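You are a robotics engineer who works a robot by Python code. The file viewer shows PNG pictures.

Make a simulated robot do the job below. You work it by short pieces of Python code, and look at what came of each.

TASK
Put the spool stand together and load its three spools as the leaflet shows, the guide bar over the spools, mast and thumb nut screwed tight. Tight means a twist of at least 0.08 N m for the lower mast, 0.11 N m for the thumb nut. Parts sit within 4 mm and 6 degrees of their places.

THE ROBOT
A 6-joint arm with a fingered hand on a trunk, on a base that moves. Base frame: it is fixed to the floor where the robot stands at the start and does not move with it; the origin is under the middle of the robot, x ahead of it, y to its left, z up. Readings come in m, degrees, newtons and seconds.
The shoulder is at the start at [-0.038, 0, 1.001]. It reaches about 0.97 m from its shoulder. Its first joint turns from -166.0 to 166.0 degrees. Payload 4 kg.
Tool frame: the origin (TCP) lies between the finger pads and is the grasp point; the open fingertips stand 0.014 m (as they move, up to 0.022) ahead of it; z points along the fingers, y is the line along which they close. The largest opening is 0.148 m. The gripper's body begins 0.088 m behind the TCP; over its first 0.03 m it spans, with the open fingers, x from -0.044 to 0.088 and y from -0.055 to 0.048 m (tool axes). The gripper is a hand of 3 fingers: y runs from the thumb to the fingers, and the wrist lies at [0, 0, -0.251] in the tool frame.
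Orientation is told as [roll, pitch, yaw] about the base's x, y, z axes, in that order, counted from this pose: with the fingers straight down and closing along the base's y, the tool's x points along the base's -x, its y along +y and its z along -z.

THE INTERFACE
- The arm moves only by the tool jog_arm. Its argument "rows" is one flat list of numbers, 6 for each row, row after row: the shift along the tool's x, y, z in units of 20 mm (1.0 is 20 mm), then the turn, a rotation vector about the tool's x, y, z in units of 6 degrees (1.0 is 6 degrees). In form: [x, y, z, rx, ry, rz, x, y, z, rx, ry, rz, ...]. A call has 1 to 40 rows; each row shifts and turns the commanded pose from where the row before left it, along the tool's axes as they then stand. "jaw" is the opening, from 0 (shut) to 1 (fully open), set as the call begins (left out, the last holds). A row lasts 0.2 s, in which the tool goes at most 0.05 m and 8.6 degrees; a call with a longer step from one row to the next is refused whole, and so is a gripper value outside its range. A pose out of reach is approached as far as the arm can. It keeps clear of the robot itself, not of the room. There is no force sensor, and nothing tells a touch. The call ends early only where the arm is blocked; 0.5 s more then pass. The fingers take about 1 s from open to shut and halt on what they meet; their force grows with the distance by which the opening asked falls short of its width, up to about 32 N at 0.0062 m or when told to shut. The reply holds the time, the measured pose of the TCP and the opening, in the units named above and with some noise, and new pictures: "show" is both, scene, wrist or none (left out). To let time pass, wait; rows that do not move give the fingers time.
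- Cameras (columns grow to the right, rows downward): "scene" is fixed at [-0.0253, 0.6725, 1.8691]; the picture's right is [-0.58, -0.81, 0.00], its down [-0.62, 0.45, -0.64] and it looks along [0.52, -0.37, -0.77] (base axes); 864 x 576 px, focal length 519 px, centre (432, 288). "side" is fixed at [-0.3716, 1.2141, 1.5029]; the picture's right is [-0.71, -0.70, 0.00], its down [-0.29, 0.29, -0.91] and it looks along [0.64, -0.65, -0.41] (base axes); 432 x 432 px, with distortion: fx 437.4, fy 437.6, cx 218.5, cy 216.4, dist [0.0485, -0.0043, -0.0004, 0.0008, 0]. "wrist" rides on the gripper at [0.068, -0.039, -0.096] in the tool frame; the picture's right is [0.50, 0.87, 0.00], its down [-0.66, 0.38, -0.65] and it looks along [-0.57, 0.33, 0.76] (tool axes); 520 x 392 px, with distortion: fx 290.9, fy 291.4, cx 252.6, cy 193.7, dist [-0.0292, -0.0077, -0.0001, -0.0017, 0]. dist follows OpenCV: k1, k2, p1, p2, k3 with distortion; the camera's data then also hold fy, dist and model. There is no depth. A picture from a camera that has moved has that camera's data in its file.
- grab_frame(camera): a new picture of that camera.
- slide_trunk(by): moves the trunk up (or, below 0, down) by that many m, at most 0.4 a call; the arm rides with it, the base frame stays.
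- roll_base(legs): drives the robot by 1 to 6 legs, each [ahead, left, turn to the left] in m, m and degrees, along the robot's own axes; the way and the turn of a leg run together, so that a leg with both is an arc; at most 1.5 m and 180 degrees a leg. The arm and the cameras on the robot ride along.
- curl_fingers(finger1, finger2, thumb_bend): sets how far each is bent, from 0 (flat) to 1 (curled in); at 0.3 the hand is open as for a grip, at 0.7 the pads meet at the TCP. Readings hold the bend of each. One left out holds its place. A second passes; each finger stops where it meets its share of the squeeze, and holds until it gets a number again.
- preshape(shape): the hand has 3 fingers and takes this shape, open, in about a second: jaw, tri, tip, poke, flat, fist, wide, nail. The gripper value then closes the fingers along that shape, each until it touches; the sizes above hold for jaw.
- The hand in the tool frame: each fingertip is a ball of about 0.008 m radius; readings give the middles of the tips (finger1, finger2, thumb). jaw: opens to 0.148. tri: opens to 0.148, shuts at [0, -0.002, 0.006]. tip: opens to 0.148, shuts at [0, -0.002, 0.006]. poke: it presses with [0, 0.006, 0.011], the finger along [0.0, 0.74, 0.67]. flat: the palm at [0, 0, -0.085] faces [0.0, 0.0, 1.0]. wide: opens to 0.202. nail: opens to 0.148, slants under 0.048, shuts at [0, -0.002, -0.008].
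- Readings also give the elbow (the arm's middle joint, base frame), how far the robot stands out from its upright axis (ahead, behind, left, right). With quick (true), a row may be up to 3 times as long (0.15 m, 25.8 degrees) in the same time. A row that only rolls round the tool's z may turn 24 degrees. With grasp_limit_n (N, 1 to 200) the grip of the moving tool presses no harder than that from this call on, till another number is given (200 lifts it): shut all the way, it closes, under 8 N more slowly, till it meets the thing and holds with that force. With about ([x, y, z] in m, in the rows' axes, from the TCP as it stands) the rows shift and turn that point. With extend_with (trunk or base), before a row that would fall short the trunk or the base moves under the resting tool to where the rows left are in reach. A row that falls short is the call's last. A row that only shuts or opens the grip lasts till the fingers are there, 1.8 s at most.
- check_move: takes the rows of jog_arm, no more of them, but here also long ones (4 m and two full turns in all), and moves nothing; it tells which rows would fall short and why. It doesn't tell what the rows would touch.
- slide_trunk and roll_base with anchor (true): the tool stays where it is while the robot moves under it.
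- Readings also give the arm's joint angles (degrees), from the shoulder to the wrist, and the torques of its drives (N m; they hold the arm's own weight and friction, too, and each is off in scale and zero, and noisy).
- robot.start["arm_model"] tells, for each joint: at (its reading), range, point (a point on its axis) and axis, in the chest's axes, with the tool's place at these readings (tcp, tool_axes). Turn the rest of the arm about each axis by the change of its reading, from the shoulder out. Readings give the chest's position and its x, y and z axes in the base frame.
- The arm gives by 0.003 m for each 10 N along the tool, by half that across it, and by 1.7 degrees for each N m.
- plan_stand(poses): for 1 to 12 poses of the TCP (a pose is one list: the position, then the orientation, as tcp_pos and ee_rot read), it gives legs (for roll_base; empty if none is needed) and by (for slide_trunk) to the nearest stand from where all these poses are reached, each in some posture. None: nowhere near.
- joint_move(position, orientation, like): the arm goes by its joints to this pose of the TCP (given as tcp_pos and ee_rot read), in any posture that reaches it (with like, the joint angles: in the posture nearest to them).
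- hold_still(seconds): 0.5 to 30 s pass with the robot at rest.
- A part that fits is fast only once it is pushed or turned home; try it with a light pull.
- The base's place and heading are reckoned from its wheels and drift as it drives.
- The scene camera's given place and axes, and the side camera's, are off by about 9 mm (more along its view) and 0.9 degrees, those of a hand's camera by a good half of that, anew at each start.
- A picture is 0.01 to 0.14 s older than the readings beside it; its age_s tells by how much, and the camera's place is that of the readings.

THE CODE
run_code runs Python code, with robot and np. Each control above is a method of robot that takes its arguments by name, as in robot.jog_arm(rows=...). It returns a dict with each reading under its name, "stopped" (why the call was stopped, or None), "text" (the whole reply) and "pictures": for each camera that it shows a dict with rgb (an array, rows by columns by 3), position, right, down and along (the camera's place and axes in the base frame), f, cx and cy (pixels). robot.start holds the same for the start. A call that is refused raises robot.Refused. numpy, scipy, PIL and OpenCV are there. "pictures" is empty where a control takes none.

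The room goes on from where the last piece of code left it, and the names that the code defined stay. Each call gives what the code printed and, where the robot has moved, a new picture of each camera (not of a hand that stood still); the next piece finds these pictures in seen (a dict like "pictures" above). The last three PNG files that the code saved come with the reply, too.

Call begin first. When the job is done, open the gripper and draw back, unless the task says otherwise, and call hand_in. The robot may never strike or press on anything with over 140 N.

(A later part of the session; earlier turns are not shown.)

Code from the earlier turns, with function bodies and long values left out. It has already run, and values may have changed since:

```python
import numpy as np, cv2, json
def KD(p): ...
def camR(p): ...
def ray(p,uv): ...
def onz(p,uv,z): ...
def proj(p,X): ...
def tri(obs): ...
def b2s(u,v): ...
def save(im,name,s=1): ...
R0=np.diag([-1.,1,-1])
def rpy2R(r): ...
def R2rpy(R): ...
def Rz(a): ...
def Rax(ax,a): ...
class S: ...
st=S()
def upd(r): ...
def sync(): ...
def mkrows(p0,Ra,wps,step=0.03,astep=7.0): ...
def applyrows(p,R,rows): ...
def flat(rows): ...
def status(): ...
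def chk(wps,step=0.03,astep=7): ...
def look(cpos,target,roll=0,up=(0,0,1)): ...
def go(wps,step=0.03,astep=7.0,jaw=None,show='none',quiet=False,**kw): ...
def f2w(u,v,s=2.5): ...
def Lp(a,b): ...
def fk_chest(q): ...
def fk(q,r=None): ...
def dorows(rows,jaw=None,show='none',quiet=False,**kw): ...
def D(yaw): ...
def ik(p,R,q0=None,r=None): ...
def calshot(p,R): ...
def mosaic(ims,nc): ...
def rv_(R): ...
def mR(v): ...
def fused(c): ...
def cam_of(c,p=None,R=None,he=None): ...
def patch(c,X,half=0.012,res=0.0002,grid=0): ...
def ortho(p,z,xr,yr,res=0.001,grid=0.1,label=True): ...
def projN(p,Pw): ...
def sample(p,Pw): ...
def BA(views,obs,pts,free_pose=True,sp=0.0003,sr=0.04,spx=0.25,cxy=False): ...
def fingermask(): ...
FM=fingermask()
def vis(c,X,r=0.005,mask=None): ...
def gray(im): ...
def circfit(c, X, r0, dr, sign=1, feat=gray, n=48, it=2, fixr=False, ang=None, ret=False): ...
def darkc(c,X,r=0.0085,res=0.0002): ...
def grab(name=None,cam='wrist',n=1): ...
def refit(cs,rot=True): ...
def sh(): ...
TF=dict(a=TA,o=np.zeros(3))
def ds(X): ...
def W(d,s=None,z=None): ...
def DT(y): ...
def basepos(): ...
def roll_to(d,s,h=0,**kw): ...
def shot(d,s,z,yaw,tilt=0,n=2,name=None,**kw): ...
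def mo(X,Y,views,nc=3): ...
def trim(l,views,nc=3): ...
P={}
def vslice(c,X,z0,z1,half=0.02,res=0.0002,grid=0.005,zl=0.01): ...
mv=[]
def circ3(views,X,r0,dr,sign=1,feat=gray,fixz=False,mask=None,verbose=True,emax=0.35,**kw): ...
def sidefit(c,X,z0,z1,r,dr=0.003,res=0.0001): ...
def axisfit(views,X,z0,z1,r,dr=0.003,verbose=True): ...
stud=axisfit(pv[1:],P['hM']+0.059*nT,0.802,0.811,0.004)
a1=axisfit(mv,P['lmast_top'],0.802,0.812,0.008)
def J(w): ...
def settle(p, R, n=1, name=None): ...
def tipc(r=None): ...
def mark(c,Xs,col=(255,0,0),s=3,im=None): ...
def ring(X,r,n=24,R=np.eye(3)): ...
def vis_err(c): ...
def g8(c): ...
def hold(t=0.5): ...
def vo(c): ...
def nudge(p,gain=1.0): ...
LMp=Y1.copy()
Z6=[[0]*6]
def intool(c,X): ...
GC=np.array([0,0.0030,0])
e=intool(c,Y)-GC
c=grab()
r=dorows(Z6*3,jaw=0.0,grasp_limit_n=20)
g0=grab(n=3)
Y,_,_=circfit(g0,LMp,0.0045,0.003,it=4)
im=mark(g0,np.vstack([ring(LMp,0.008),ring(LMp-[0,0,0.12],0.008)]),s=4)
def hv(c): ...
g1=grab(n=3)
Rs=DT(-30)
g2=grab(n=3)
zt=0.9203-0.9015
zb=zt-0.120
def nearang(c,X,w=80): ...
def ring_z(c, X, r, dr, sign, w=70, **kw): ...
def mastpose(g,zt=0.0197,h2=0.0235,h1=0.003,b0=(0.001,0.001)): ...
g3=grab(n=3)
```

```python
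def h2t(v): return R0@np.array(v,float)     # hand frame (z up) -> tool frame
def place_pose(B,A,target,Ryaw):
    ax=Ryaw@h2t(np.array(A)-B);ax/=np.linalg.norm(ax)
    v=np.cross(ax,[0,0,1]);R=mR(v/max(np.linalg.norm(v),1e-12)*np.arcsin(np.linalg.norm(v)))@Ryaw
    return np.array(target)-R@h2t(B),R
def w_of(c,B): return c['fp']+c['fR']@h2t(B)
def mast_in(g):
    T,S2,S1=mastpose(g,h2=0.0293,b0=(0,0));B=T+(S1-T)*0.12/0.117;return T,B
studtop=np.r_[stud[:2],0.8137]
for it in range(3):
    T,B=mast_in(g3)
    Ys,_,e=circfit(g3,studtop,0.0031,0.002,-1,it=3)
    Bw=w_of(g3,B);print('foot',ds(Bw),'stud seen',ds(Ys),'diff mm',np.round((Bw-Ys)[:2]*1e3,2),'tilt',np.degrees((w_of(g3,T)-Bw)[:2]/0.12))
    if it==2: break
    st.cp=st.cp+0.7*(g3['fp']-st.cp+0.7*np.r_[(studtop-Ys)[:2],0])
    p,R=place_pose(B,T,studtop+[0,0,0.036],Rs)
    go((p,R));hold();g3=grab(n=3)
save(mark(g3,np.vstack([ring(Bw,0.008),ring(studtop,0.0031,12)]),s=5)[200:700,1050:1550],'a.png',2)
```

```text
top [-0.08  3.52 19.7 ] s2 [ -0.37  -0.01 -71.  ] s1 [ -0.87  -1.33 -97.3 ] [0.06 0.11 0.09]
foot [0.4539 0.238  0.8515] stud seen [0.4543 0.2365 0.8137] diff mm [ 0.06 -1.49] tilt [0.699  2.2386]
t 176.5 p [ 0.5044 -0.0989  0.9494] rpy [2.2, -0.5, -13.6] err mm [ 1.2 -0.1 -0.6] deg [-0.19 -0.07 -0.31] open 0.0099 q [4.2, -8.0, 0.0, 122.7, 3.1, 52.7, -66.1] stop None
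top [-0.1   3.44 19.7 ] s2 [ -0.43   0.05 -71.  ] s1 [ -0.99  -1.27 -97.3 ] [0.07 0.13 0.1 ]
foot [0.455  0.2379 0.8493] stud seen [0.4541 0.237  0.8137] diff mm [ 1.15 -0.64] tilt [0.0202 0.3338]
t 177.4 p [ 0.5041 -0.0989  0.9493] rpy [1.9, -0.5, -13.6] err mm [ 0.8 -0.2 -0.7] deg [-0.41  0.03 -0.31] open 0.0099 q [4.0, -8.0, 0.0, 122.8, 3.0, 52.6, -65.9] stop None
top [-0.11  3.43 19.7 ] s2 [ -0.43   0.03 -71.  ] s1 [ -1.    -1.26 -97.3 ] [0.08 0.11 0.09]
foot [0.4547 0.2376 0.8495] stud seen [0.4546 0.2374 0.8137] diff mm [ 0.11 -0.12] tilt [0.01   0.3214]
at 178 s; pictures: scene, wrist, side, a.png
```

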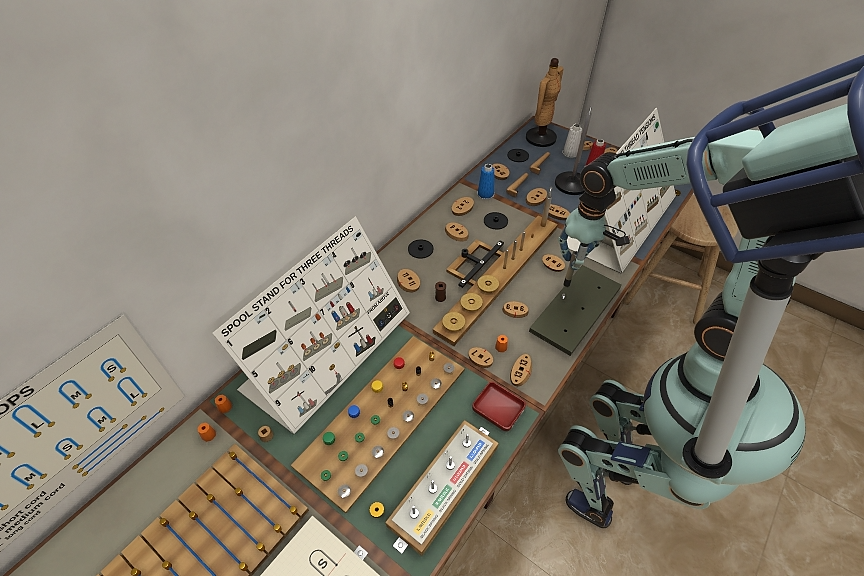

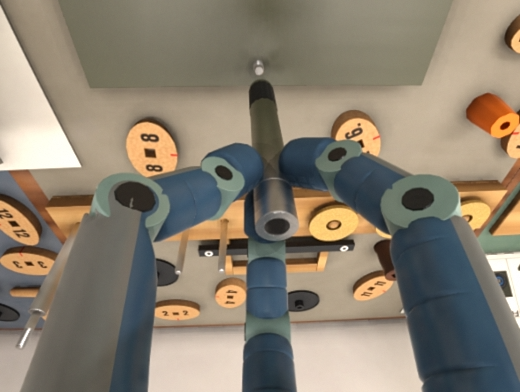

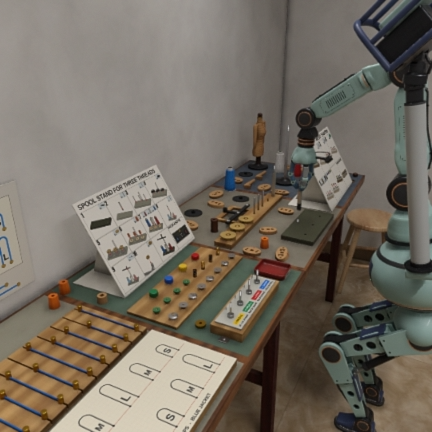

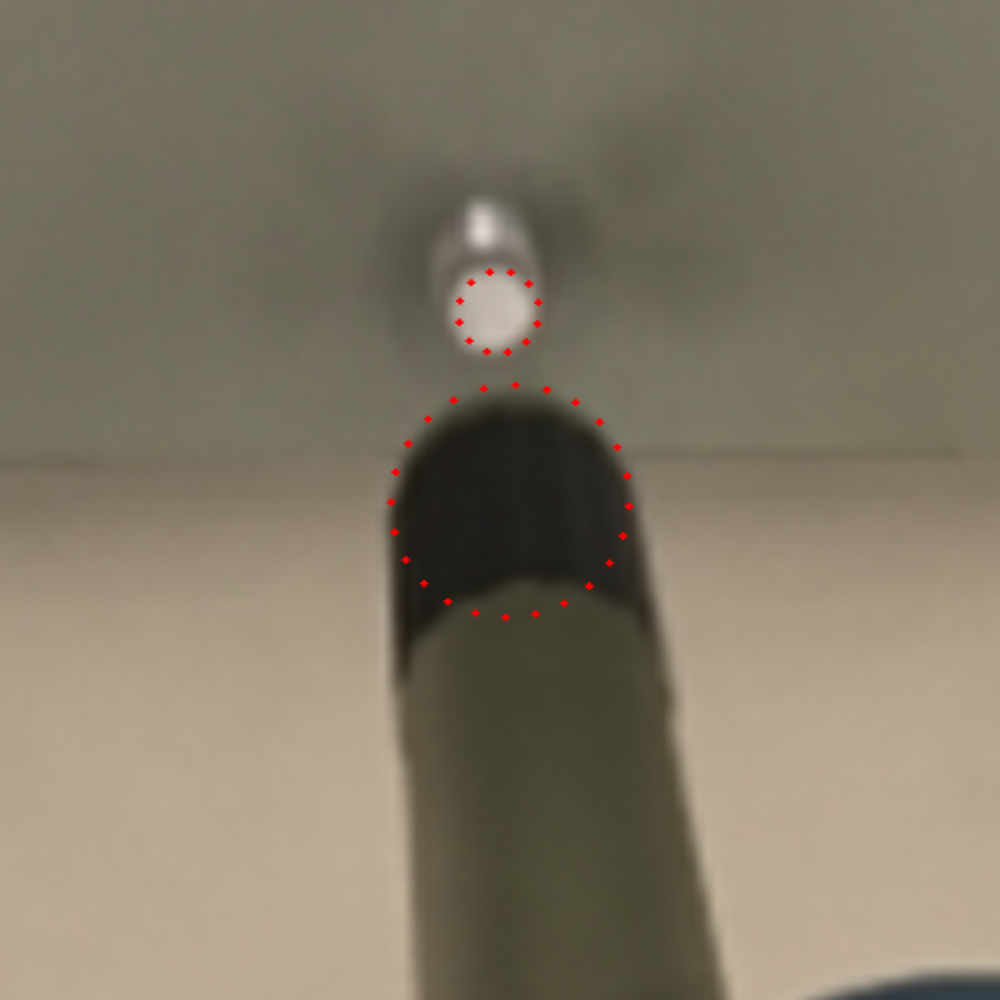

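```python
def tq(n=1):
    a=[st.r['joint torques']]
    for i in range(n-1): a.append(hold()['joint torques'])
    return np.mean(a,0)
def down_to(B,z,step=0.004):
    zb=(st.cp+st.cR@h2t(B))[2]; go((st.cp+[0,0,z-zb],st.cR),step=step,quiet=True)
for z in (0.825,0.818,0.8155,0.8135,0.812,0.8105):
    down_to(B,z);hold();c=grab();t=tq(2)
    T1,B1=mast_in(c);print(z,'foot',ds(w_of(c,B1)),'cmd err',np.round((c['fp']-st.cp)*1e3,1),'tq',np.round(t,2))
save(c['rgb'][40:260,170:370].copy(),'a.png',4)
```

```text
top [ 0.03  3.08 19.7 ] s2 [ -0.5    0.51 -71.  ] s1 [ -0.84  -0.31 -97.3 ] [0.06 0.12 0.06]
0.825 foot [0.4554 0.2364 0.825 ] cmd err [ 0.2  0.3 -0. ] tq [-0.14 -9.66  0.27 -6.78  0.    0.01 -0.04]
top [ 0.03  3.07 19.7 ] s2 [ -0.54   0.56 -71.  ] s1 [ -1.    -0.43 -97.3 ] [0.06 0.1  0.09]
0.818 foot [0.4553 0.2371 0.8187] cmd err [ 0.5 -0.4  0.7] tq [  0.   -10.1    0.22  -6.83   0.03   0.04  -0.05]
top [-0.02  3.06 19.7 ] s2 [ -0.55   0.46 -71.  ] s1 [ -1.    -0.45 -97.3 ] [0.06 0.1  0.09]
0.8155 foot [0.4553 0.2365 0.8157] cmd err [0.3 0.2 0.2] tq [ 0.02 -9.9   0.3  -6.78  0.04  0.04 -0.06]
top [-0.02  3.04 19.7 ] s2 [ -0.51   0.47 -71.  ] s1 [ -0.94  -0.42 -97.3 ] [0.07 0.1  0.08]
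0.8135 foot [0.4557 0.2368 0.8142] cmd err [ 0.6 -0.   0.7] tq [ 0.16 -9.78  0.31 -6.94  0.04  0.01 -0.04]
top [ 0.    2.91 19.7 ] s2 [ -0.53   0.47 -71.  ] s1 [ -1.    -0.37 -97.3 ] [0.05 0.12 0.08]
0.812 foot [0.4548 0.2367 0.8122] cmd err [-0.3 -0.2  0.1] tq [-0.08 -9.89  0.2  -6.8   0.02  0.   -0.06]
top [-0.    2.92 19.7 ] s2 [ -0.53   0.49 -71.  ] s1 [ -0.97  -0.36 -97.3 ] [0.06 0.1  0.09]
0.8105 foot [0.4551 0.2368 0.8117] cmd err [ 0.1 -0.2  1.2] tq [  0.   -10.06   0.35  -6.57   0.03  -0.01  -0.04]
at 188 s; pictures: scene, wrist, side, a.png
```

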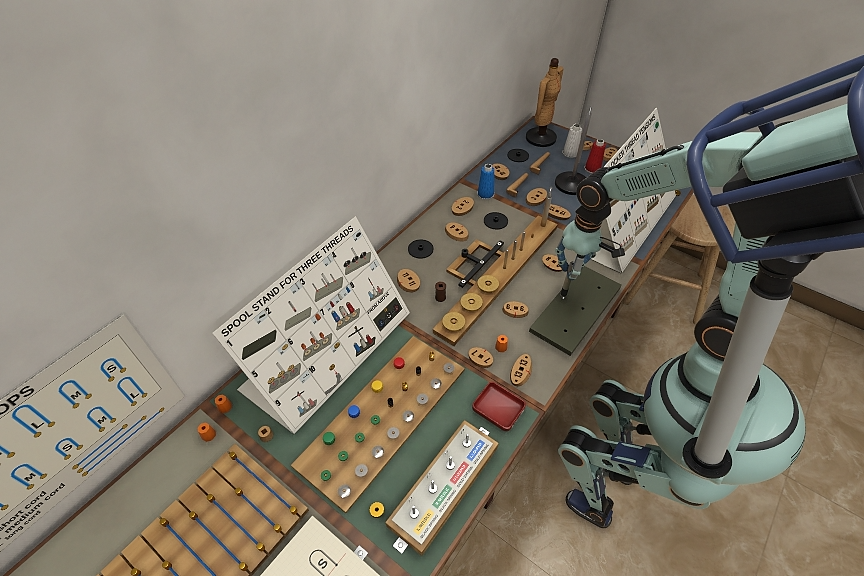

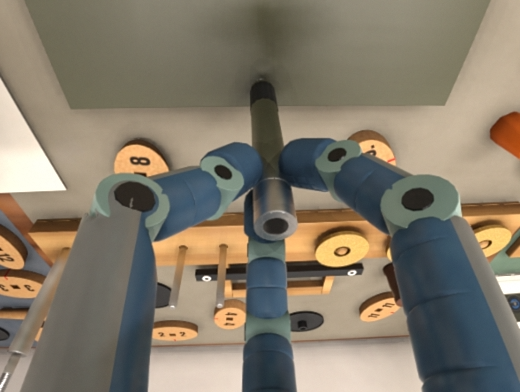

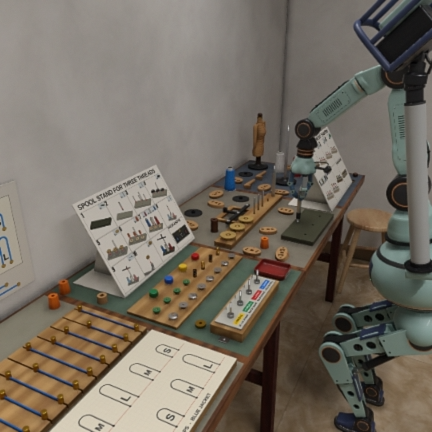

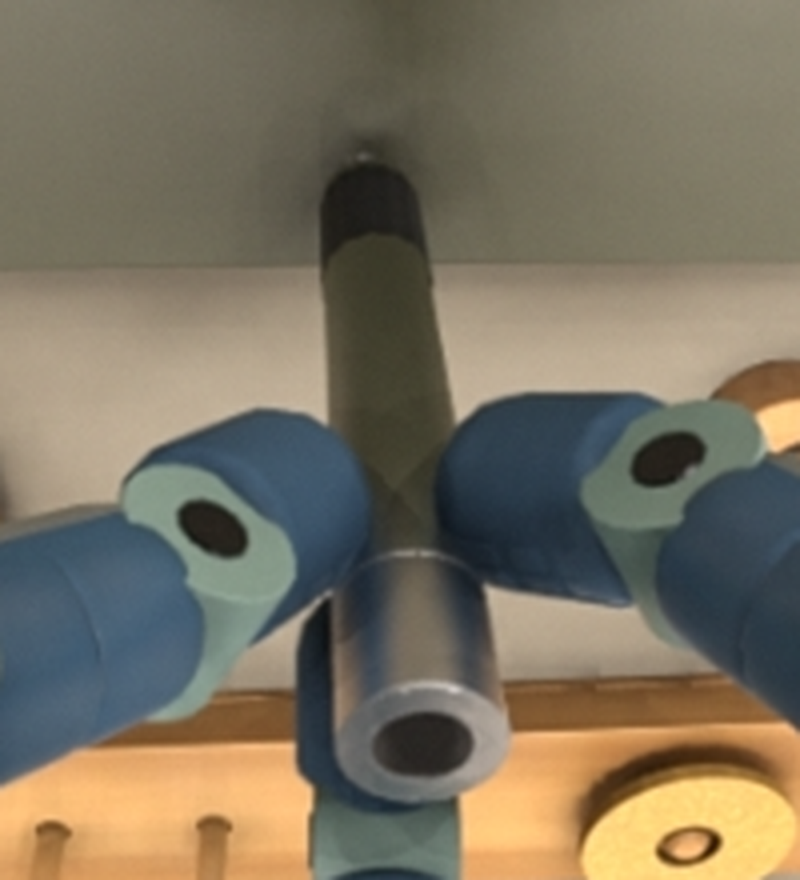

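```python
t0=np.array([0,-9.9,0.28,-6.82,0.03,0.02,-0.05])
for z in (0.809,0.8075,0.806,0.8045):
    down_to(B,z);hold();c=grab();t=tq(3)
    T1,B1=mast_in(c);print(z,'foot',ds(w_of(c,B1)),'cmd err',np.round((c['fp']-st.cp)*1e3,1),'dtq',np.round(t-t0,2))
    if t[3]-t0[3]>0.9: break
```

```text
top [-0.    2.91 19.7 ] s2 [ -0.54   0.47 -71.  ] s1 [ -0.95  -0.32 -97.3 ] [0.05 0.11 0.1 ]
0.809 foot [0.4547 0.2368 0.8091] cmd err [-0.3 -0.4  0. ] dtq [-0.15 -0.13 -0.08  0.1  -0.   -0.01  0.03]
top [ 0.11  2.74 19.7 ] s2 [ -0.64   0.69 -71.  ] s1 [ -1.09   0.   -97.3 ] [0.06 0.09 0.09]
0.8075 foot [0.4546 0.2366 0.8084] cmd err [-0.4 -0.5  0.9] dtq [ 0.01 -0.21  0.13  0.08  0.06 -0.02 -0.  ]
top [ 0.16  2.78 19.7 ] s2 [ -0.82   0.55 -71.  ] s1 [ -1.31  -0.26 -97.3 ] [0.07 0.1  0.12]
0.806 foot [0.455  0.2368 0.8069] cmd err [ 0.3 -0.5  0.8] dtq [-0.18 -0.26  0.06  0.06  0.06 -0.05  0.01]
top [ 0.15  3.39 19.7 ] s2 [ -0.66   0.17 -71.  ] s1 [ -1.13  -1.03 -97.3 ] [0.07 0.09 0.12]
0.8045 foot [0.4548 0.2369 0.8056] cmd err [0.  0.2 1.1] dtq [ 0.74  0.3   0.02  0.56 -0.31 -0.06 -0.02]
at 197 s; pictures: scene, wrist, side
```

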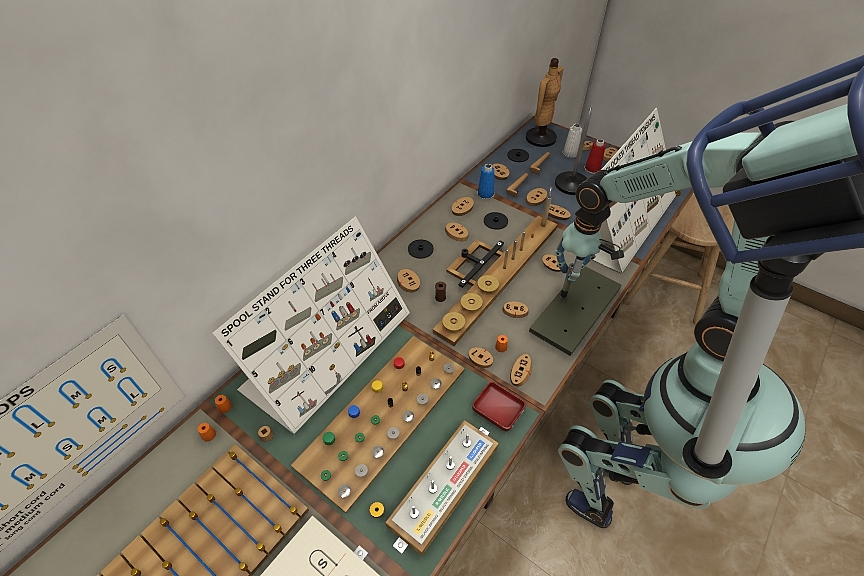

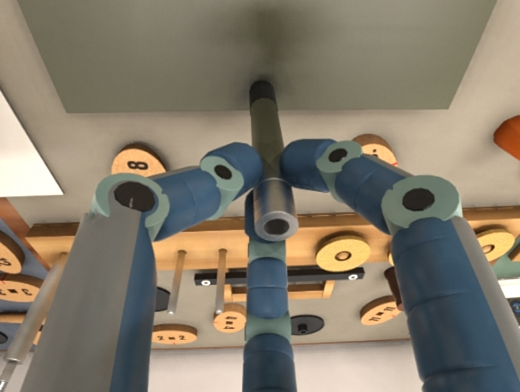

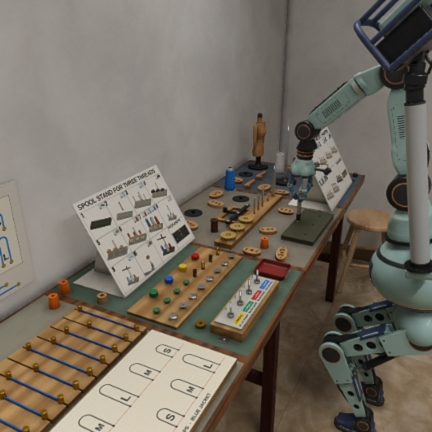

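```python
def turn(axis,deg,dz=0,astep=7.5,**kw):
    n=int(np.ceil(abs(deg)/astep));w=[];p0=st.cp.copy();Ra=st.cR.copy();a=np.r_[axis[:2],0]
    for i in range(1,n+1):
        Q=Rz(deg*i/n);w.append((a+Q@(p0-a)+[0,0,dz*i/n],Q@Ra))
    return go(w,quiet=True,astep=astep+0.5,**kw)
def jac_force(dt,q=None):
    p,R,pts_=fk(st.q);Jm=[]
    for i in (0,1,3,4,5,6):
        q2=st.q.copy();q2[i]+=0.01;p2,R2,_=fk(q2);Jm.append(np.r_[(p2-p),rv_(R2@R.T)]/np.radians(0.01))
    return np.linalg.solve(np.array(Jm),np.array(dt)[[0,1,3,4,5,6]])   # force and moment the hand puts on the world
G=T1+(B1-T1)*(0.0252/0.12)
ax=st.cp+st.cR@h2t(G);print(ds(ax),ds(stud))
ax=(ax+stud)/2
for i in range(4):
    turn(ax,-30,dz=-0.00012);c=grab();t=tq(3)
    T1,B1=mast_in(c);print(st.q[6],'foot',ds(w_of(c,B1)),'top',ds(w_of(c,T1)),'err',np.round((c['fp']-st.cp)*1e3,1),'dtq',np.round(t-t0,2),'F',np.round(jac_force(t-t0)[:3],1))
    if abs(t[6]-t0[6])>0.12: break
```

```text
[0.4549 0.2369 0.8994] [0.4547 0.2369 0.8011]
top [-0.11  3.26 19.7 ] s2 [ -0.79  -0.23 -71.  ] s1 [ -1.26  -1.56 -97.3 ] [0.1  0.14 0.06]
-34.9 foot [0.4543 0.2366 0.8054] top [0.4545 0.2365 0.9255] err [-0.2  0.3  1.1] dtq [-0.01  0.51 -0.02  0.12 -0.03 -0.1   0.  ] F [ 0.7  0.2 -1.4]
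top [-0.25  3.21 19.7 ] s2 [ -0.49  -0.44 -71.  ] s1 [ -0.72  -1.73 -97.3 ] [0.14 0.06 0.09]
-2.8 foot [0.4544 0.2373 0.8057] top [0.4543 0.237  0.9258] err [-0.1 -0.3  1.4] dtq [-0.14  0.51 -0.09  0.43 -0.03 -0.01  0.01] F [-0.2  0.5 -1.5]
top [ 0.01  3.02 19.7 ] s2 [ -0.65  -0.19 -71.  ] s1 [ -1.14  -1.34 -97.3 ] [0.14 0.09 0.09]
29.6 foot [0.4541 0.2371 0.8054] top [0.4541 0.2374 0.9255] err [-0.2 -0.7  1.3] dtq [ 0.13  0.09 -0.04  0.18 -0.01 -0.11 -0.  ] F [-0.3 -0.5 -0.7]
top [ 0.1   3.03 19.7 ] s2 [ -0.23  -0.16 -71.  ] s1 [ -0.4   -1.17 -97.3 ] [0.14 0.07 0.07]
61.1 foot [0.4541 0.2375 0.8048] top [0.4543 0.2373 0.9249] err [-0.  -0.7  0.8] dtq [-0.82 -0.21 -0.12 -0.72  0.27 -0.57  0.03] F [ 0.6  2.6 -0.4]
at 206 s; pictures: scene, wrist, side
```

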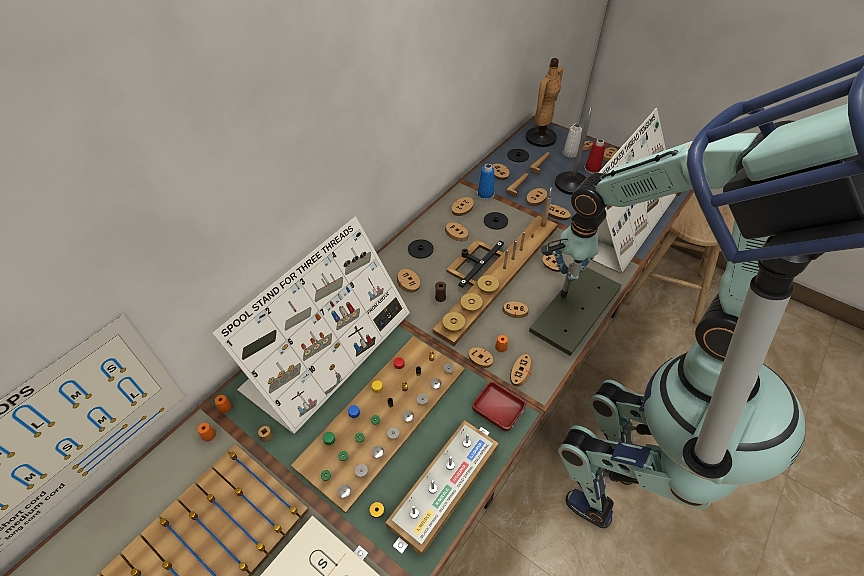

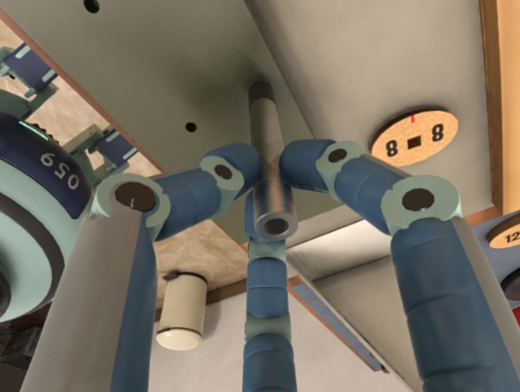

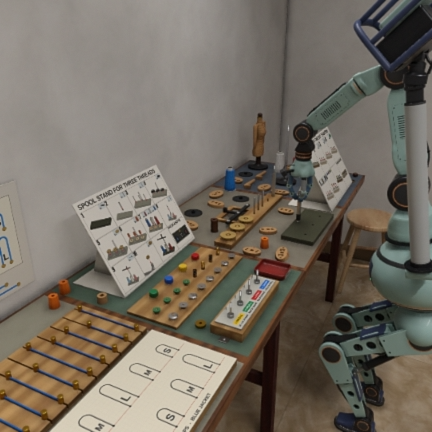

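```python
for i in range(3):
    turn(ax,-30,dz=-0.0002);c=grab();t=tq(3)
    T1,B1=mast_in(c);print(st.q[6],'foot',ds(w_of(c,B1)),'top',ds(w_of(c,T1)),'err',np.round((c['fp']-st.cp)*1e3,1),'dtq',np.round(t-t0,2),'F',np.round(jac_force(t-t0)[:3],1))
    if abs(t[6]-t0[6])>0.12: break
dorows(Z6*3,jaw=J(0.036))
def yawT(R=None): 
    return (R2rpy(st.cR if R is None else R)[2]-TF['a']+180)%360-180
zg=0.906
vs=[]
y0=yawT();y0=y0-360 if y0>90 else y0;print(y0)
for y in np.linspace(y0,60,5):
    R=DT(y);go((np.r_[stud[:2],zg]-R@GC,R),quiet=True,astep=8);vs.append(grab())
status()
topm,_=circ3(vs,np.r_[stud[:2],0.924],0.0045,0.002,mask=np.zeros_like(FM))
refit(vs,rot=False)
```

```text
top [ 0.08  2.85 19.7 ] s2 [ -0.46  -0.67 -71.  ] s1 [ -1.12  -2.08 -97.3 ] [0.12 0.08 0.17]
91.6 foot [0.4548 0.2369 0.8047] top [0.4546 0.237  0.9248] err [ 0.1 -0.7  0.9] dtq [ 0.5  -0.32  0.11 -0.45 -0.28 -0.51 -0.01] F [ 0.6 -1.3 -0.4]
top [ 0.02  3.22 19.7 ] s2 [ -0.33  -0.38 -71.  ] s1 [ -0.86  -1.88 -97.3 ] [0.1  0.09 0.11]
120.6 foot [0.4543 0.2369 0.8056] top [0.4541 0.2373 0.9257] err [-0.6 -0.8  2. ] dtq [-0.11 -0.73 -0.04 -0.23 -0.08 -0.31  0.02] F [-1.3  0.1  0.6]
top [ 0.42  3.04 19.7 ] s2 [ -0.31  -0.52 -71.  ] s1 [ -0.98  -2.07 -97.3 ] [0.13 0.1  0.12]
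148.6 foot [0.4543 0.2371 0.8043] top [0.4538 0.2369 0.9244] err [-1.  -0.9  0.9] dtq [ 1.25 -0.82 -0.16 -0.51 -0.57 -0.48  0.02] F [ 0.1 -3.3  0.6]
t 214.3 p [ 0.505  -0.096   0.9037] rpy [2.2, -0.4, 136.8] err mm [-0.4 -1.9  0. ] deg [ 0.05 -0.1   0.1 ] open 0.0367 q [1.5, -1.6, 0.0, 123.4, -0.8, 49.1, 148.5] stop None
-240.00875597626214
t 224.5 p [ 0.506  -0.0986  0.9068] rpy [0.0, 0.1, 77.0] err mm [-0.6 -1.8  0.8] deg [-0.1   0.02  0.29] open 0.0367 q [2.6, -2.9, 0.0, 124.7, 0.6, 47.0, -153.6] stop None
circ [0.4537 0.2369 0.9251] r [4.84 4.51 4.42 4.52 4.59] res [0.59 0.26 0.16 0.5  0.14]
refit [-0.6633 -1.0776  1.1991] [0. 0. 0.]
at 225 s; pictures: scene, wrist, side
```

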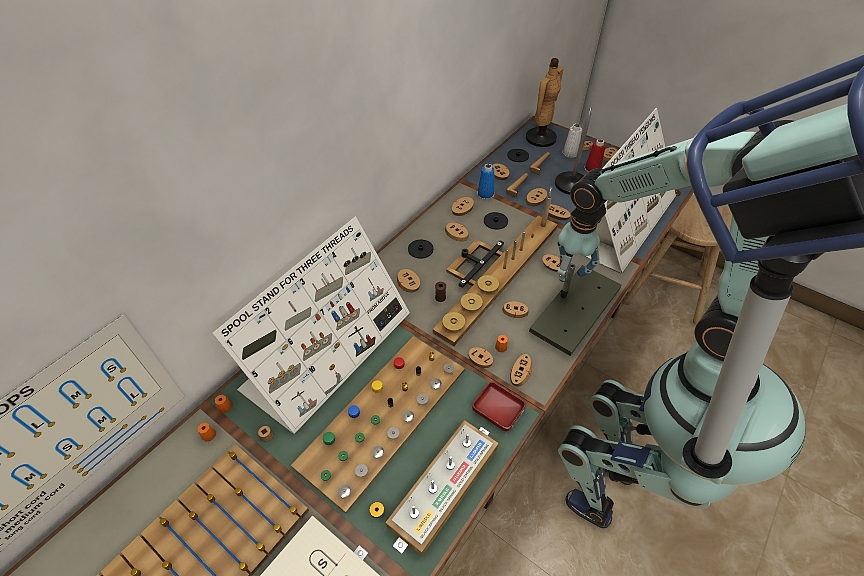

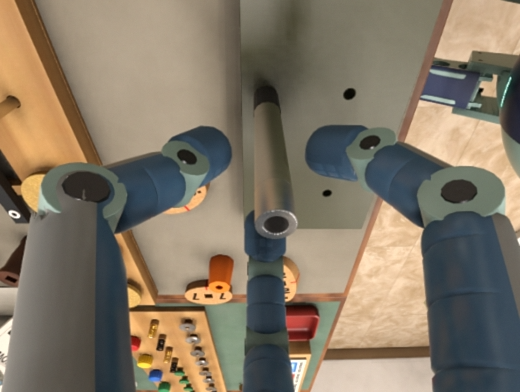

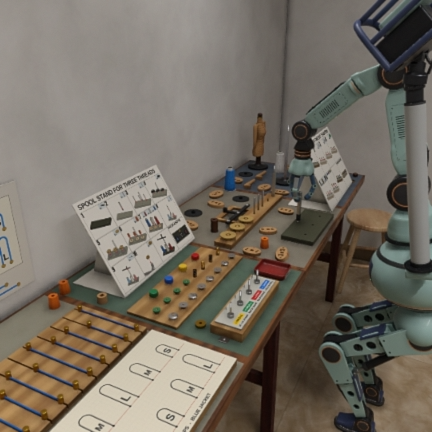

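```python
GC=np.array([0,0.0024,0])
def stroke(axw,ztop,grip=10,zoff=-0.019,pitch=0.0015,lim=0.08,stepdeg=30,rtop=(0.0045,0.002,1),openw=0.036,ymin=-245,press=0.0005):
    R=DT(62);p=np.r_[axw[:2],ztop+zoff]-R@GC
    go((p,R),quiet=True);nudge(p,0.7)
    tb=tq(4)
    dorows(Z6*3,jaw=0.0,grasp_limit_n=grip,quiet=True)
    print('grip',st.r['opening'],np.round(tipc()[0]*1e3,1))
    if press: go((st.cp-[0,0,press],st.cR),quiet=True)
    y=62;tight=False
    while y-stepdeg>=ymin:
        turn(axw,-stepdeg,dz=-pitch*stepdeg/360);y-=stepdeg;t=tq(2)
        if abs(t[6]-t7)>lim*0.6: t=tq(6)
        print(y,'dt7 %.3f'%(t[6]-t7),'F',np.round(jac_force(t-tb)[:3],1),'z',st.p[2],end=' | ')
        if abs(t[6]-t7)>lim: tight=True;break
    print();return y,tight
def unwind(axw,y0,z,ztop,openw=0.036,rtop=(0.0045,0.002,1),n=5):
    dorows(Z6*3,jaw=J(openw),quiet=True);vs=[]
    for y in np.linspace(y0,62,max(2,int(np.ceil((62-y0)/75))+1)):
        R=DT(y);go((np.r_[axw[:2],z]-R@GC,R),quiet=True,astep=8);vs.append(grab())
    X,_=circ3(vs,np.r_[axw[:2],ztop],*rtop,mask=np.zeros_like(FM));refit(vs,rot=False);return X
t7=np.mean([l['joint torques'][6] for l in st.log[-120:]]);print(t7,np.std([l['joint torques'][6] for l in st.log[-120:]]))
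axm=(stud+topm)/2
y,tight=stroke(axm,topm[2])
if not tight: topm=unwind(axm,y,0.905,topm[2]-0.001)
```

```text
-0.04341666666666667 0.02785366024221752
grip 0.0122 [-0.3  2.5  5.1]
32 dt7 0.028 F [-0.1  1.1 -0. ] z 0.9051 | 2 dt7 -0.047 F [1.3 0.3 0.1] z 0.9049 | -28 dt7 -0.037 F [ 2.   0.6 -0.6] z 0.9045 | -58 dt7 -0.007 F [1.1 0.5 1.5] z 0.9043 | -88 dt7 0.028 F [2.6 2.7 2.9] z 0.9041 | -118 dt7 0.018 F [ 3.  -1.2  2.1] z 0.904 | -148 dt7 -0.032 F [0.3 0.3 0.9] z 0.9049 | -178 dt7 -0.042 F [ 1.3 -0.3  2.4] z 0.904 | -208 dt7 0.013 F [-0.4  0.5  2.8] z 0.9035 | -238 dt7 -0.022 F [ 1.2 -0.9  2.7] z 0.9038 | 
circ [0.454  0.2364 0.924 ] r [4.84 4.48 4.41 4.51 4.58] res [0.52 0.86 0.4  0.82 0.1 ]
refit [-0.0461  0.0005  1.184 ] [0. 0. 0.]
at 259 s; pictures: scene, wrist, side
```

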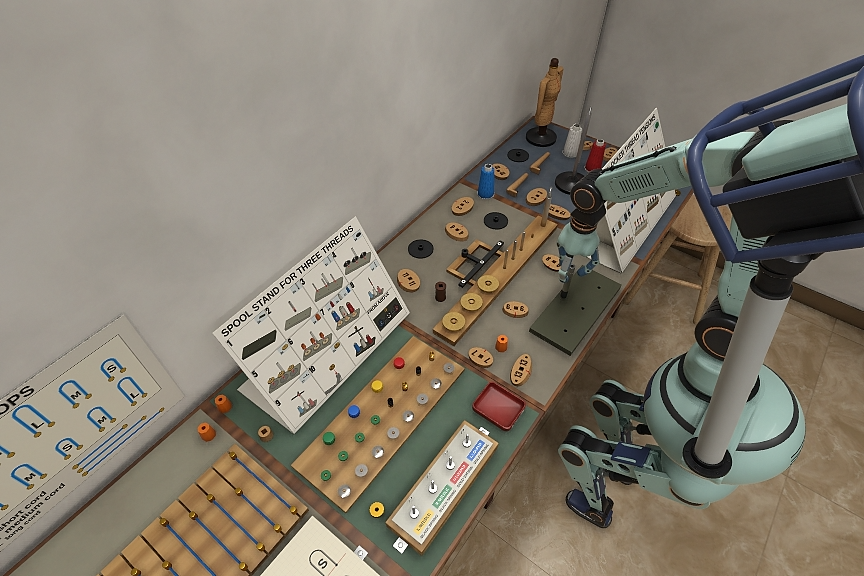

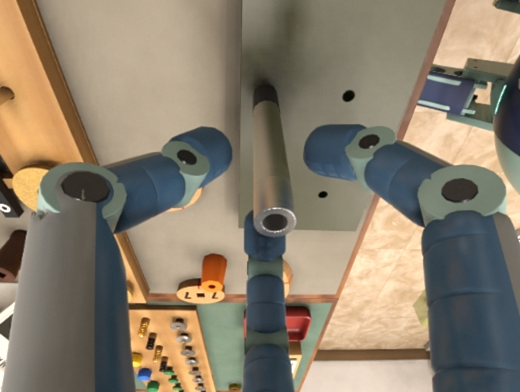

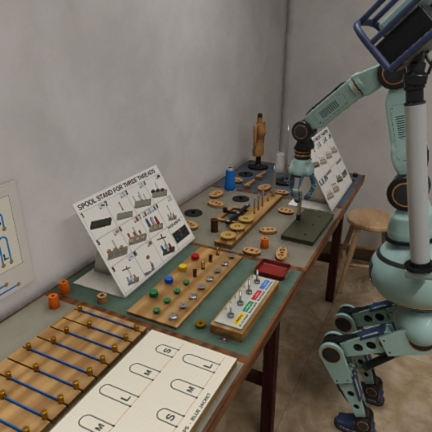

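```python
for k in range(4):
    axm=(stud+topm)/2
    y,tight=stroke(axm,topm[2],pitch=0.002)
    if tight: break
    topm=unwind(axm,y,0.904,topm[2]-0.001)
```

```text
grip 0.011 [1.8 1.2 5.8]
32 dt7 0.003 F [-1.1 -1.4 -0.1] z 0.9038 | 2 dt7 -0.007 F [-3.1  1.8  0.4] z 0.9035 | -28 dt7 0.003 F [-2.6  2.7  0.4] z 0.9044 | -58 dt7 -0.017 F [-0.3  4.1 -0.2] z 0.9039 | -88 dt7 0.023 F [-0.5  4.3  0.2] z 0.9033 | -118 dt7 0.008 F [1.5 1.2 1.8] z 0.9033 | -148 dt7 -0.002 F [1.3 2.4 0.1] z 0.9034 | -178 dt7 0.033 F [3.7 1.  1.1] z 0.9021 | -208 dt7 0.003 F [ 2.1 -2.5  2.5] z 0.902 | -238 dt7 -0.027 F [ 0.6 -1.2  3.6] z 0.904 | 
circ [0.4538 0.2366 0.9227] r [4.82 4.52 4.41 4.55 4.57] res [0.13 0.54 0.36 0.36 0.4 ]
refit [-0.4806  0.551   0.7965] [0. 0. 0.]
grip 0.0096 [0.3 1.2 6.3]
32 dt7 -0.002 F [ 1.6  0.1 -0.3] z 0.903 | 2 dt7 0.013 F [ 2.9 -0.8 -0.2] z 0.9036 | -28 dt7 -0.012 F [ 0.6 -0.4  0.2] z 0.9026 | -58 dt7 -0.017 F [ 0.6 -0.7  0.5] z 0.9014 | -88 dt7 0.003 F [ 0.4 -1.  -0. ] z 0.9025 | -118 dt7 -0.012 F [ 0.2 -0.9  0.2] z 0.9031 | -148 dt7 0.008 F [0.1 0.2 0.1] z 0.9018 | -178 dt7 0.003 F [-0.   0.2 -0.2] z 0.9027 | -208 dt7 -0.022 F [-0.2  0.7  0.8] z 0.9017 | -238 dt7 0.008 F [0.3 0.4 0.1] z 0.9026 | 
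circ [0.4542 0.2368 0.9221] r [4.83 4.48 4.45 4.52 4.62] res [0.41 0.66 0.55 0.64 0.35]
refit [-0.4395 -0.2419  1.8876] [0. 0. 0.]
grip 0.0114 [0.2 3.5 5.1]
32 dt7 -0.022 F [-0.2  0.4  0.1] z 0.9023 | 2 dt7 0.038 F [2.1 1.8 0.2] z 0.9021 | -28 dt7 -0.002 F [1.6 0.1 0.4] z 0.9015 | -58 dt7 0.003 F [ 5.1  0.2 -0.2] z 0.9011 | -88 dt7 -0.037 F [ 3.7  2.7 -0.6] z 0.9009 | -118 dt7 -0.022 F [ 5.5 -0.2  2.2] z 0.9015 | -148 dt7 -0.017 F [ 4.2 -2.3  3.1] z 0.9024 | -178 dt7 0.003 F [ 3.3 -3.2  2.4] z 0.901 | -208 dt7 0.038 F [ 3.9 -2.4  3. ] z 0.9012 | -238 dt7 0.013 F [ 0.3 -1.   3.7] z 0.9017 | 
circ [0.4543 0.2367 0.9213] r [4.87 4.45 4.41 4.5  4.55] res [0.25 0.31 0.32 0.29 0.07]
refit [ 0.3499 -0.372   1.6509] [0. 0. 0.]
grip 0.01 [-0.6  2.4  6.3]
32 dt7 0.053 F [ 0.2  2.  -0.2] z 0.903 | 2 dt7 0.082 F [-0.4  6.2 -0.2] z 0.9015 |
at 370 s; pictures: scene, wrist, side
```

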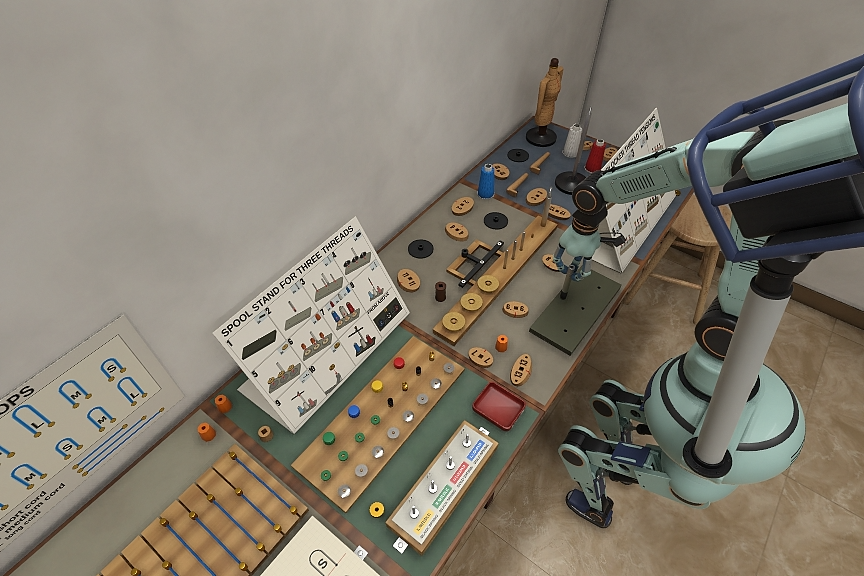

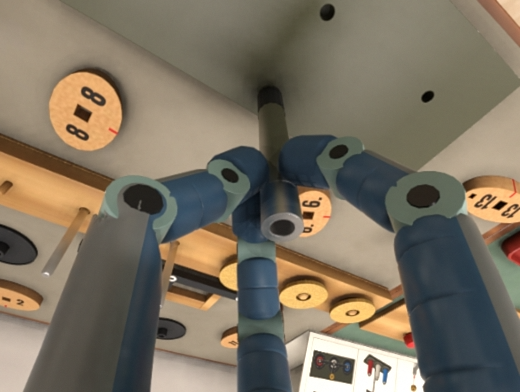

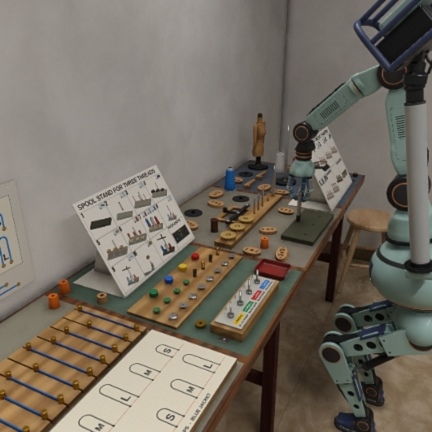

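```python
topm=unwind(axm,y,0.902,0.921)
axm=(stud+topm)/2
R=DT(62);p=np.r_[axm[:2],0.900]-R@GC
go((p,R),quiet=True);nudge(p,0.7)
tb=tq(10);print('base t7',tb[6])
dorows(Z6*3,jaw=0.0,grasp_limit_n=200,quiet=True);print(st.r['opening'],tipc(),tq(6)-tb)
ang=0
for i in range(12):
    turn(axm,-6);ang+=6;t1=st.r['joint torques'][6];t=tq(5)
    print(ang,'first %.3f'%(t1-t7),'dt7 %.3f'%(t[6]-t7),'F',np.round(jac_force(t-tb),2),np.round(tipc()[0]*1e3,1))
    if t[6]-t7>0.16: break
```

```text
circ [0.4537 0.2367 0.9211] r [4.5  4.57] res [0.03 0.03]
refit [-0.0479 -1.0316  0.0475] [0. 0. 0.]
base t7 -0.045
0.0123 (array([0.0009, 0.0034, 0.0048]), np.float64(0.012835082698680724)) [-0.0143 -2.1683  0.0027 -1.7103  0.0377 -0.0927  0.02  ]
6 first 0.133 dt7 0.103 F [-3.41 -0.02  9.17 -0.04 -0.13 -0.1 ] [0.6 2.7 4.8]
12 first 0.133 dt7 0.151 F [-3.18  0.61  9.24  0.04  0.08 -0.15] [0.3 3.  4.8]
18 first 0.103 dt7 0.167 F [-1.63  1.16  9.41  0.03  0.14 -0.17] [0.6 2.9 5. ]
at 394 s; pictures: scene, wrist, side
```

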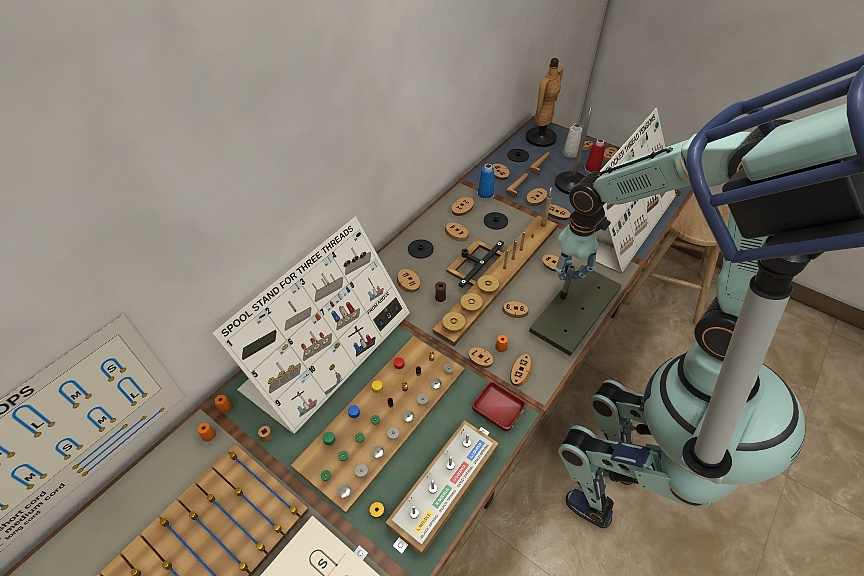

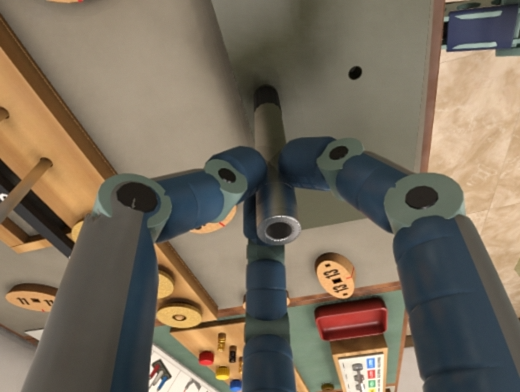

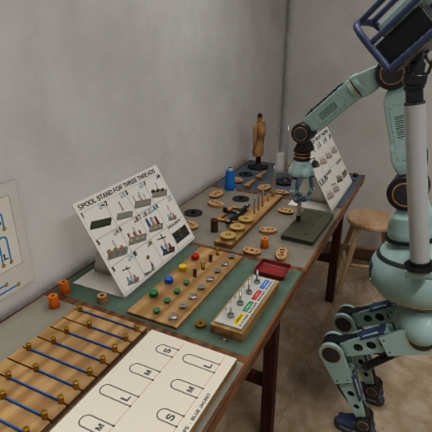

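```python
go((st.cp-[0,0,0.003],st.cR),quiet=True);t=tq(6);print('dt7 %.3f'%(t[6]-t7),'F',np.round(jac_force(t-tb),2))
turn(axm,-6);t=tq(10);print('dt7 %.3f'%(t[6]-t7),'F',np.round(jac_force(t-tb),2))
dorows(Z6*3,jaw=J(0.036))
go((st.cp+[0,0,0.07],st.cR))
dorows(Z6*3,jaw=1.0,quiet=True)
pv=[shot(0.42,0.235,0.96,30),shot(0.40,0.235,0.96,-30),shot(0.44,0.2,0.97,-100),shot(0.46,0.24,0.97,-190)]
for k in ('hL','hM','hR'): P[k],_=circ3(pv,P[k],0.0042,0.003)
topm,_=circ3(pv,topm,0.0045,0.002);refit(pv)
save(mosaic([c['rgb'][::-1,::-1] for c in pv],2),'a.png',1.3)
```

```text
dt7 0.208 F [-1.86  2.86  2.07  0.04 -0.02 -0.21]
dt7 0.312 F [-2.26  2.66  4.19  0.02 -0.04 -0.31]
t 404.0 p [ 0.5062 -0.0975  0.8949] rpy [0.2, 0.2, 54.8] err mm [ 1.1  0.  -2.1] deg [-0.05  0.28  0.09] open 0.0352 q [2.5, -1.8, 0.0, 125.3, 0.8, 45.5, -131.7] stop None
t 405.1 p [ 0.5052 -0.0961  0.9678] rpy [-0.1, -0.1, 54.8] err mm [0.1 1.4 0.8] deg [ 0.02 -0.14  0.09] open 0.0353 q [2.6, -8.3, 0.0, 119.7, 0.6, 57.2, -131.5] stop None
circ [0.3957 0.1447 0.8006] r [3.97 4.15 4.08] res [0.27 0.24 0.14]
circ [0.395  0.2368 0.8011] r [4.19 4.26 4.13 3.98] res [0.19 0.2  0.49 0.55]
circ [0.3946 0.3285 0.8012] r [4.17 3.94 3.94] res [0.24 0.56 0.62]
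circ [0.4539 0.237  0.9212] r [4.46 4.38 4.45 4.52] res [0.29 0.28 0.38 0.44]
refit [ 0.5396  0.5382 -0.1595] [-0.0642 -0.0839 -0.063 ]
at 414 s; pictures: scene, wrist, side, a.png
```

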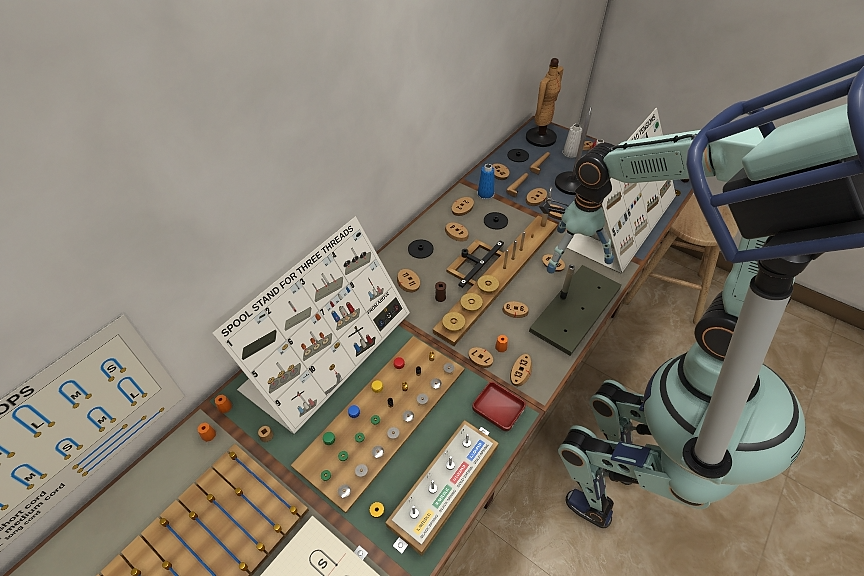

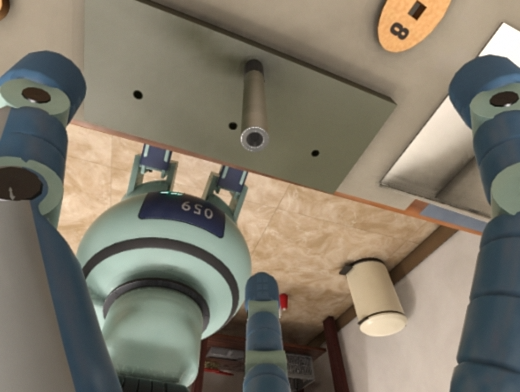

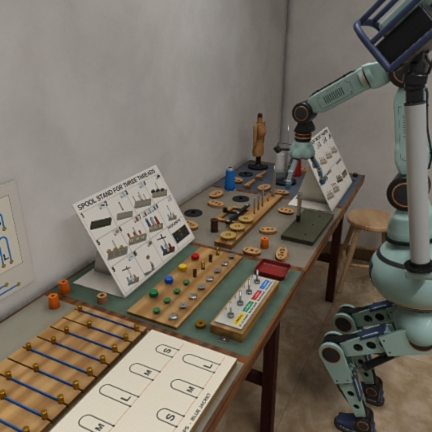

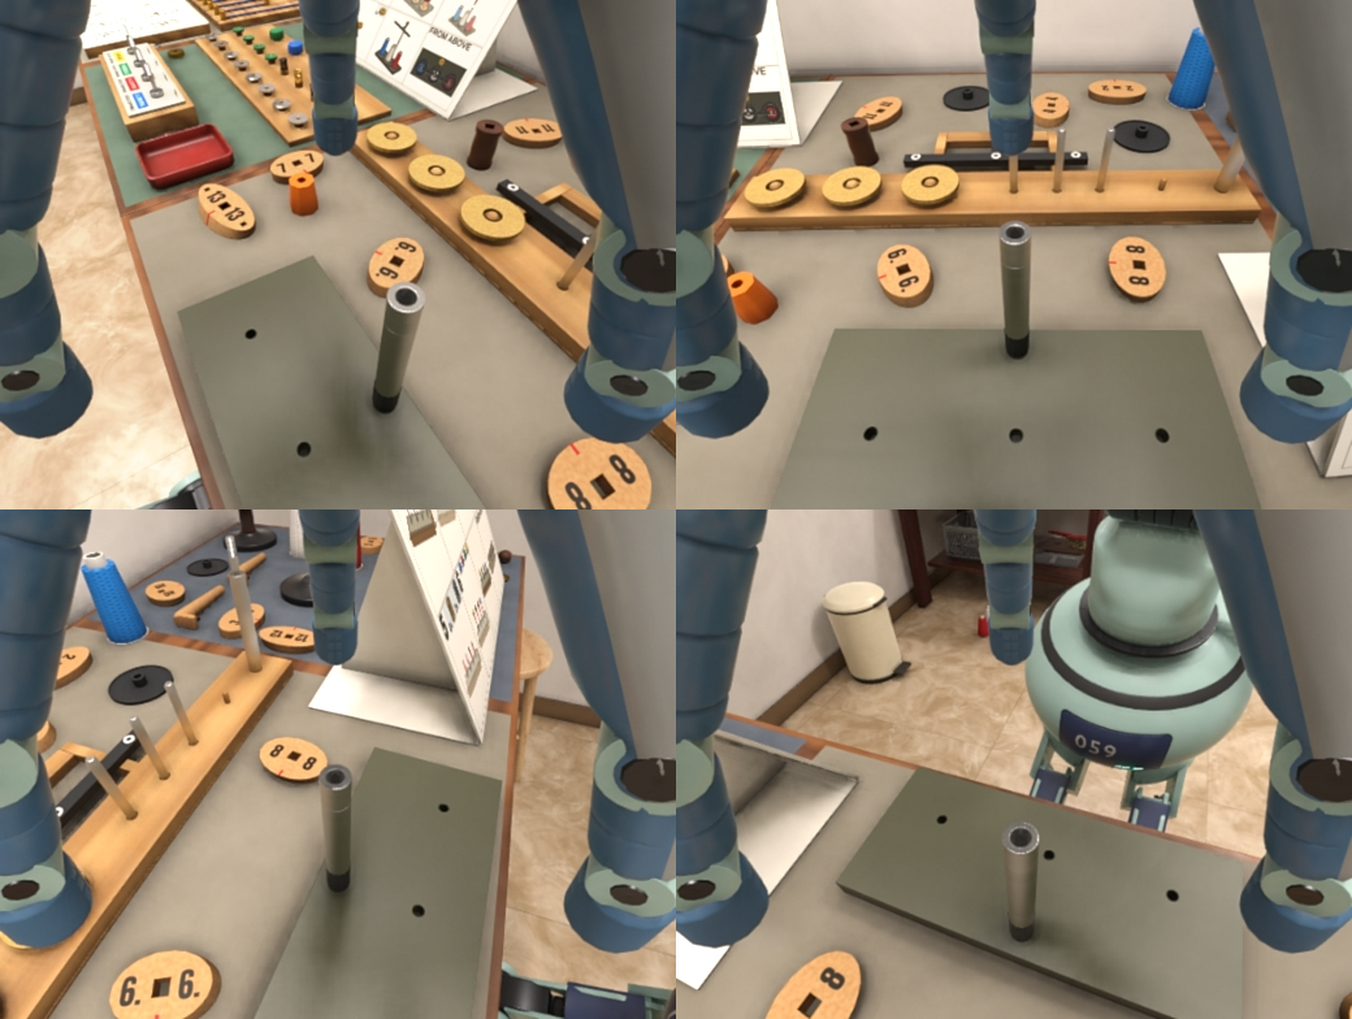

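```python
go((W(0.5,0.24,0.99),DT(-120)),quiet=True)
pv=[shot(0.63,0.23,0.93,-130),shot(0.62,0.26,0.93,-80),shot(0.60,0.28,0.93,-30),shot(0.62,0.30,0.93,20)]
refit(pv)
pins=[]
for k in ('pin1_top','pin2_top','pin3_top'):
    X,r=circ3(pv,P[k],0.0032,0.0015,-1,emax=0.5);pins.append(X)
save(mosaic([c['rgb'][::-1,::-1] for c in pv],2),'a.png',1.3)
save(np.hstack([vslice(c,X,0.79,0.88,0.008,0.0001,0.002)[0] for X in pins for c in pv[1:]]),'b.png')
```

```text
refit [ 0.1793 -0.037  -0.9896] [0.1439 0.1749 0.2055]
circ [0.6361 0.2314 0.8708] r [2.29 3.1  3.03 3.  ] res [0.74 1.05 0.3  0.34]
circ [0.6371 0.2764 0.8709] r [2.86 3.05 3.13 3.03] res [0.57 0.86 0.25 0.12]
circ [0.6384 0.3211 0.869 ] r [1.49 1.43 2.73 2.9 ] res [0.56 0.24 0.66 0.31]
at 424 s; pictures: scene, wrist, side, a.png, b.png
```

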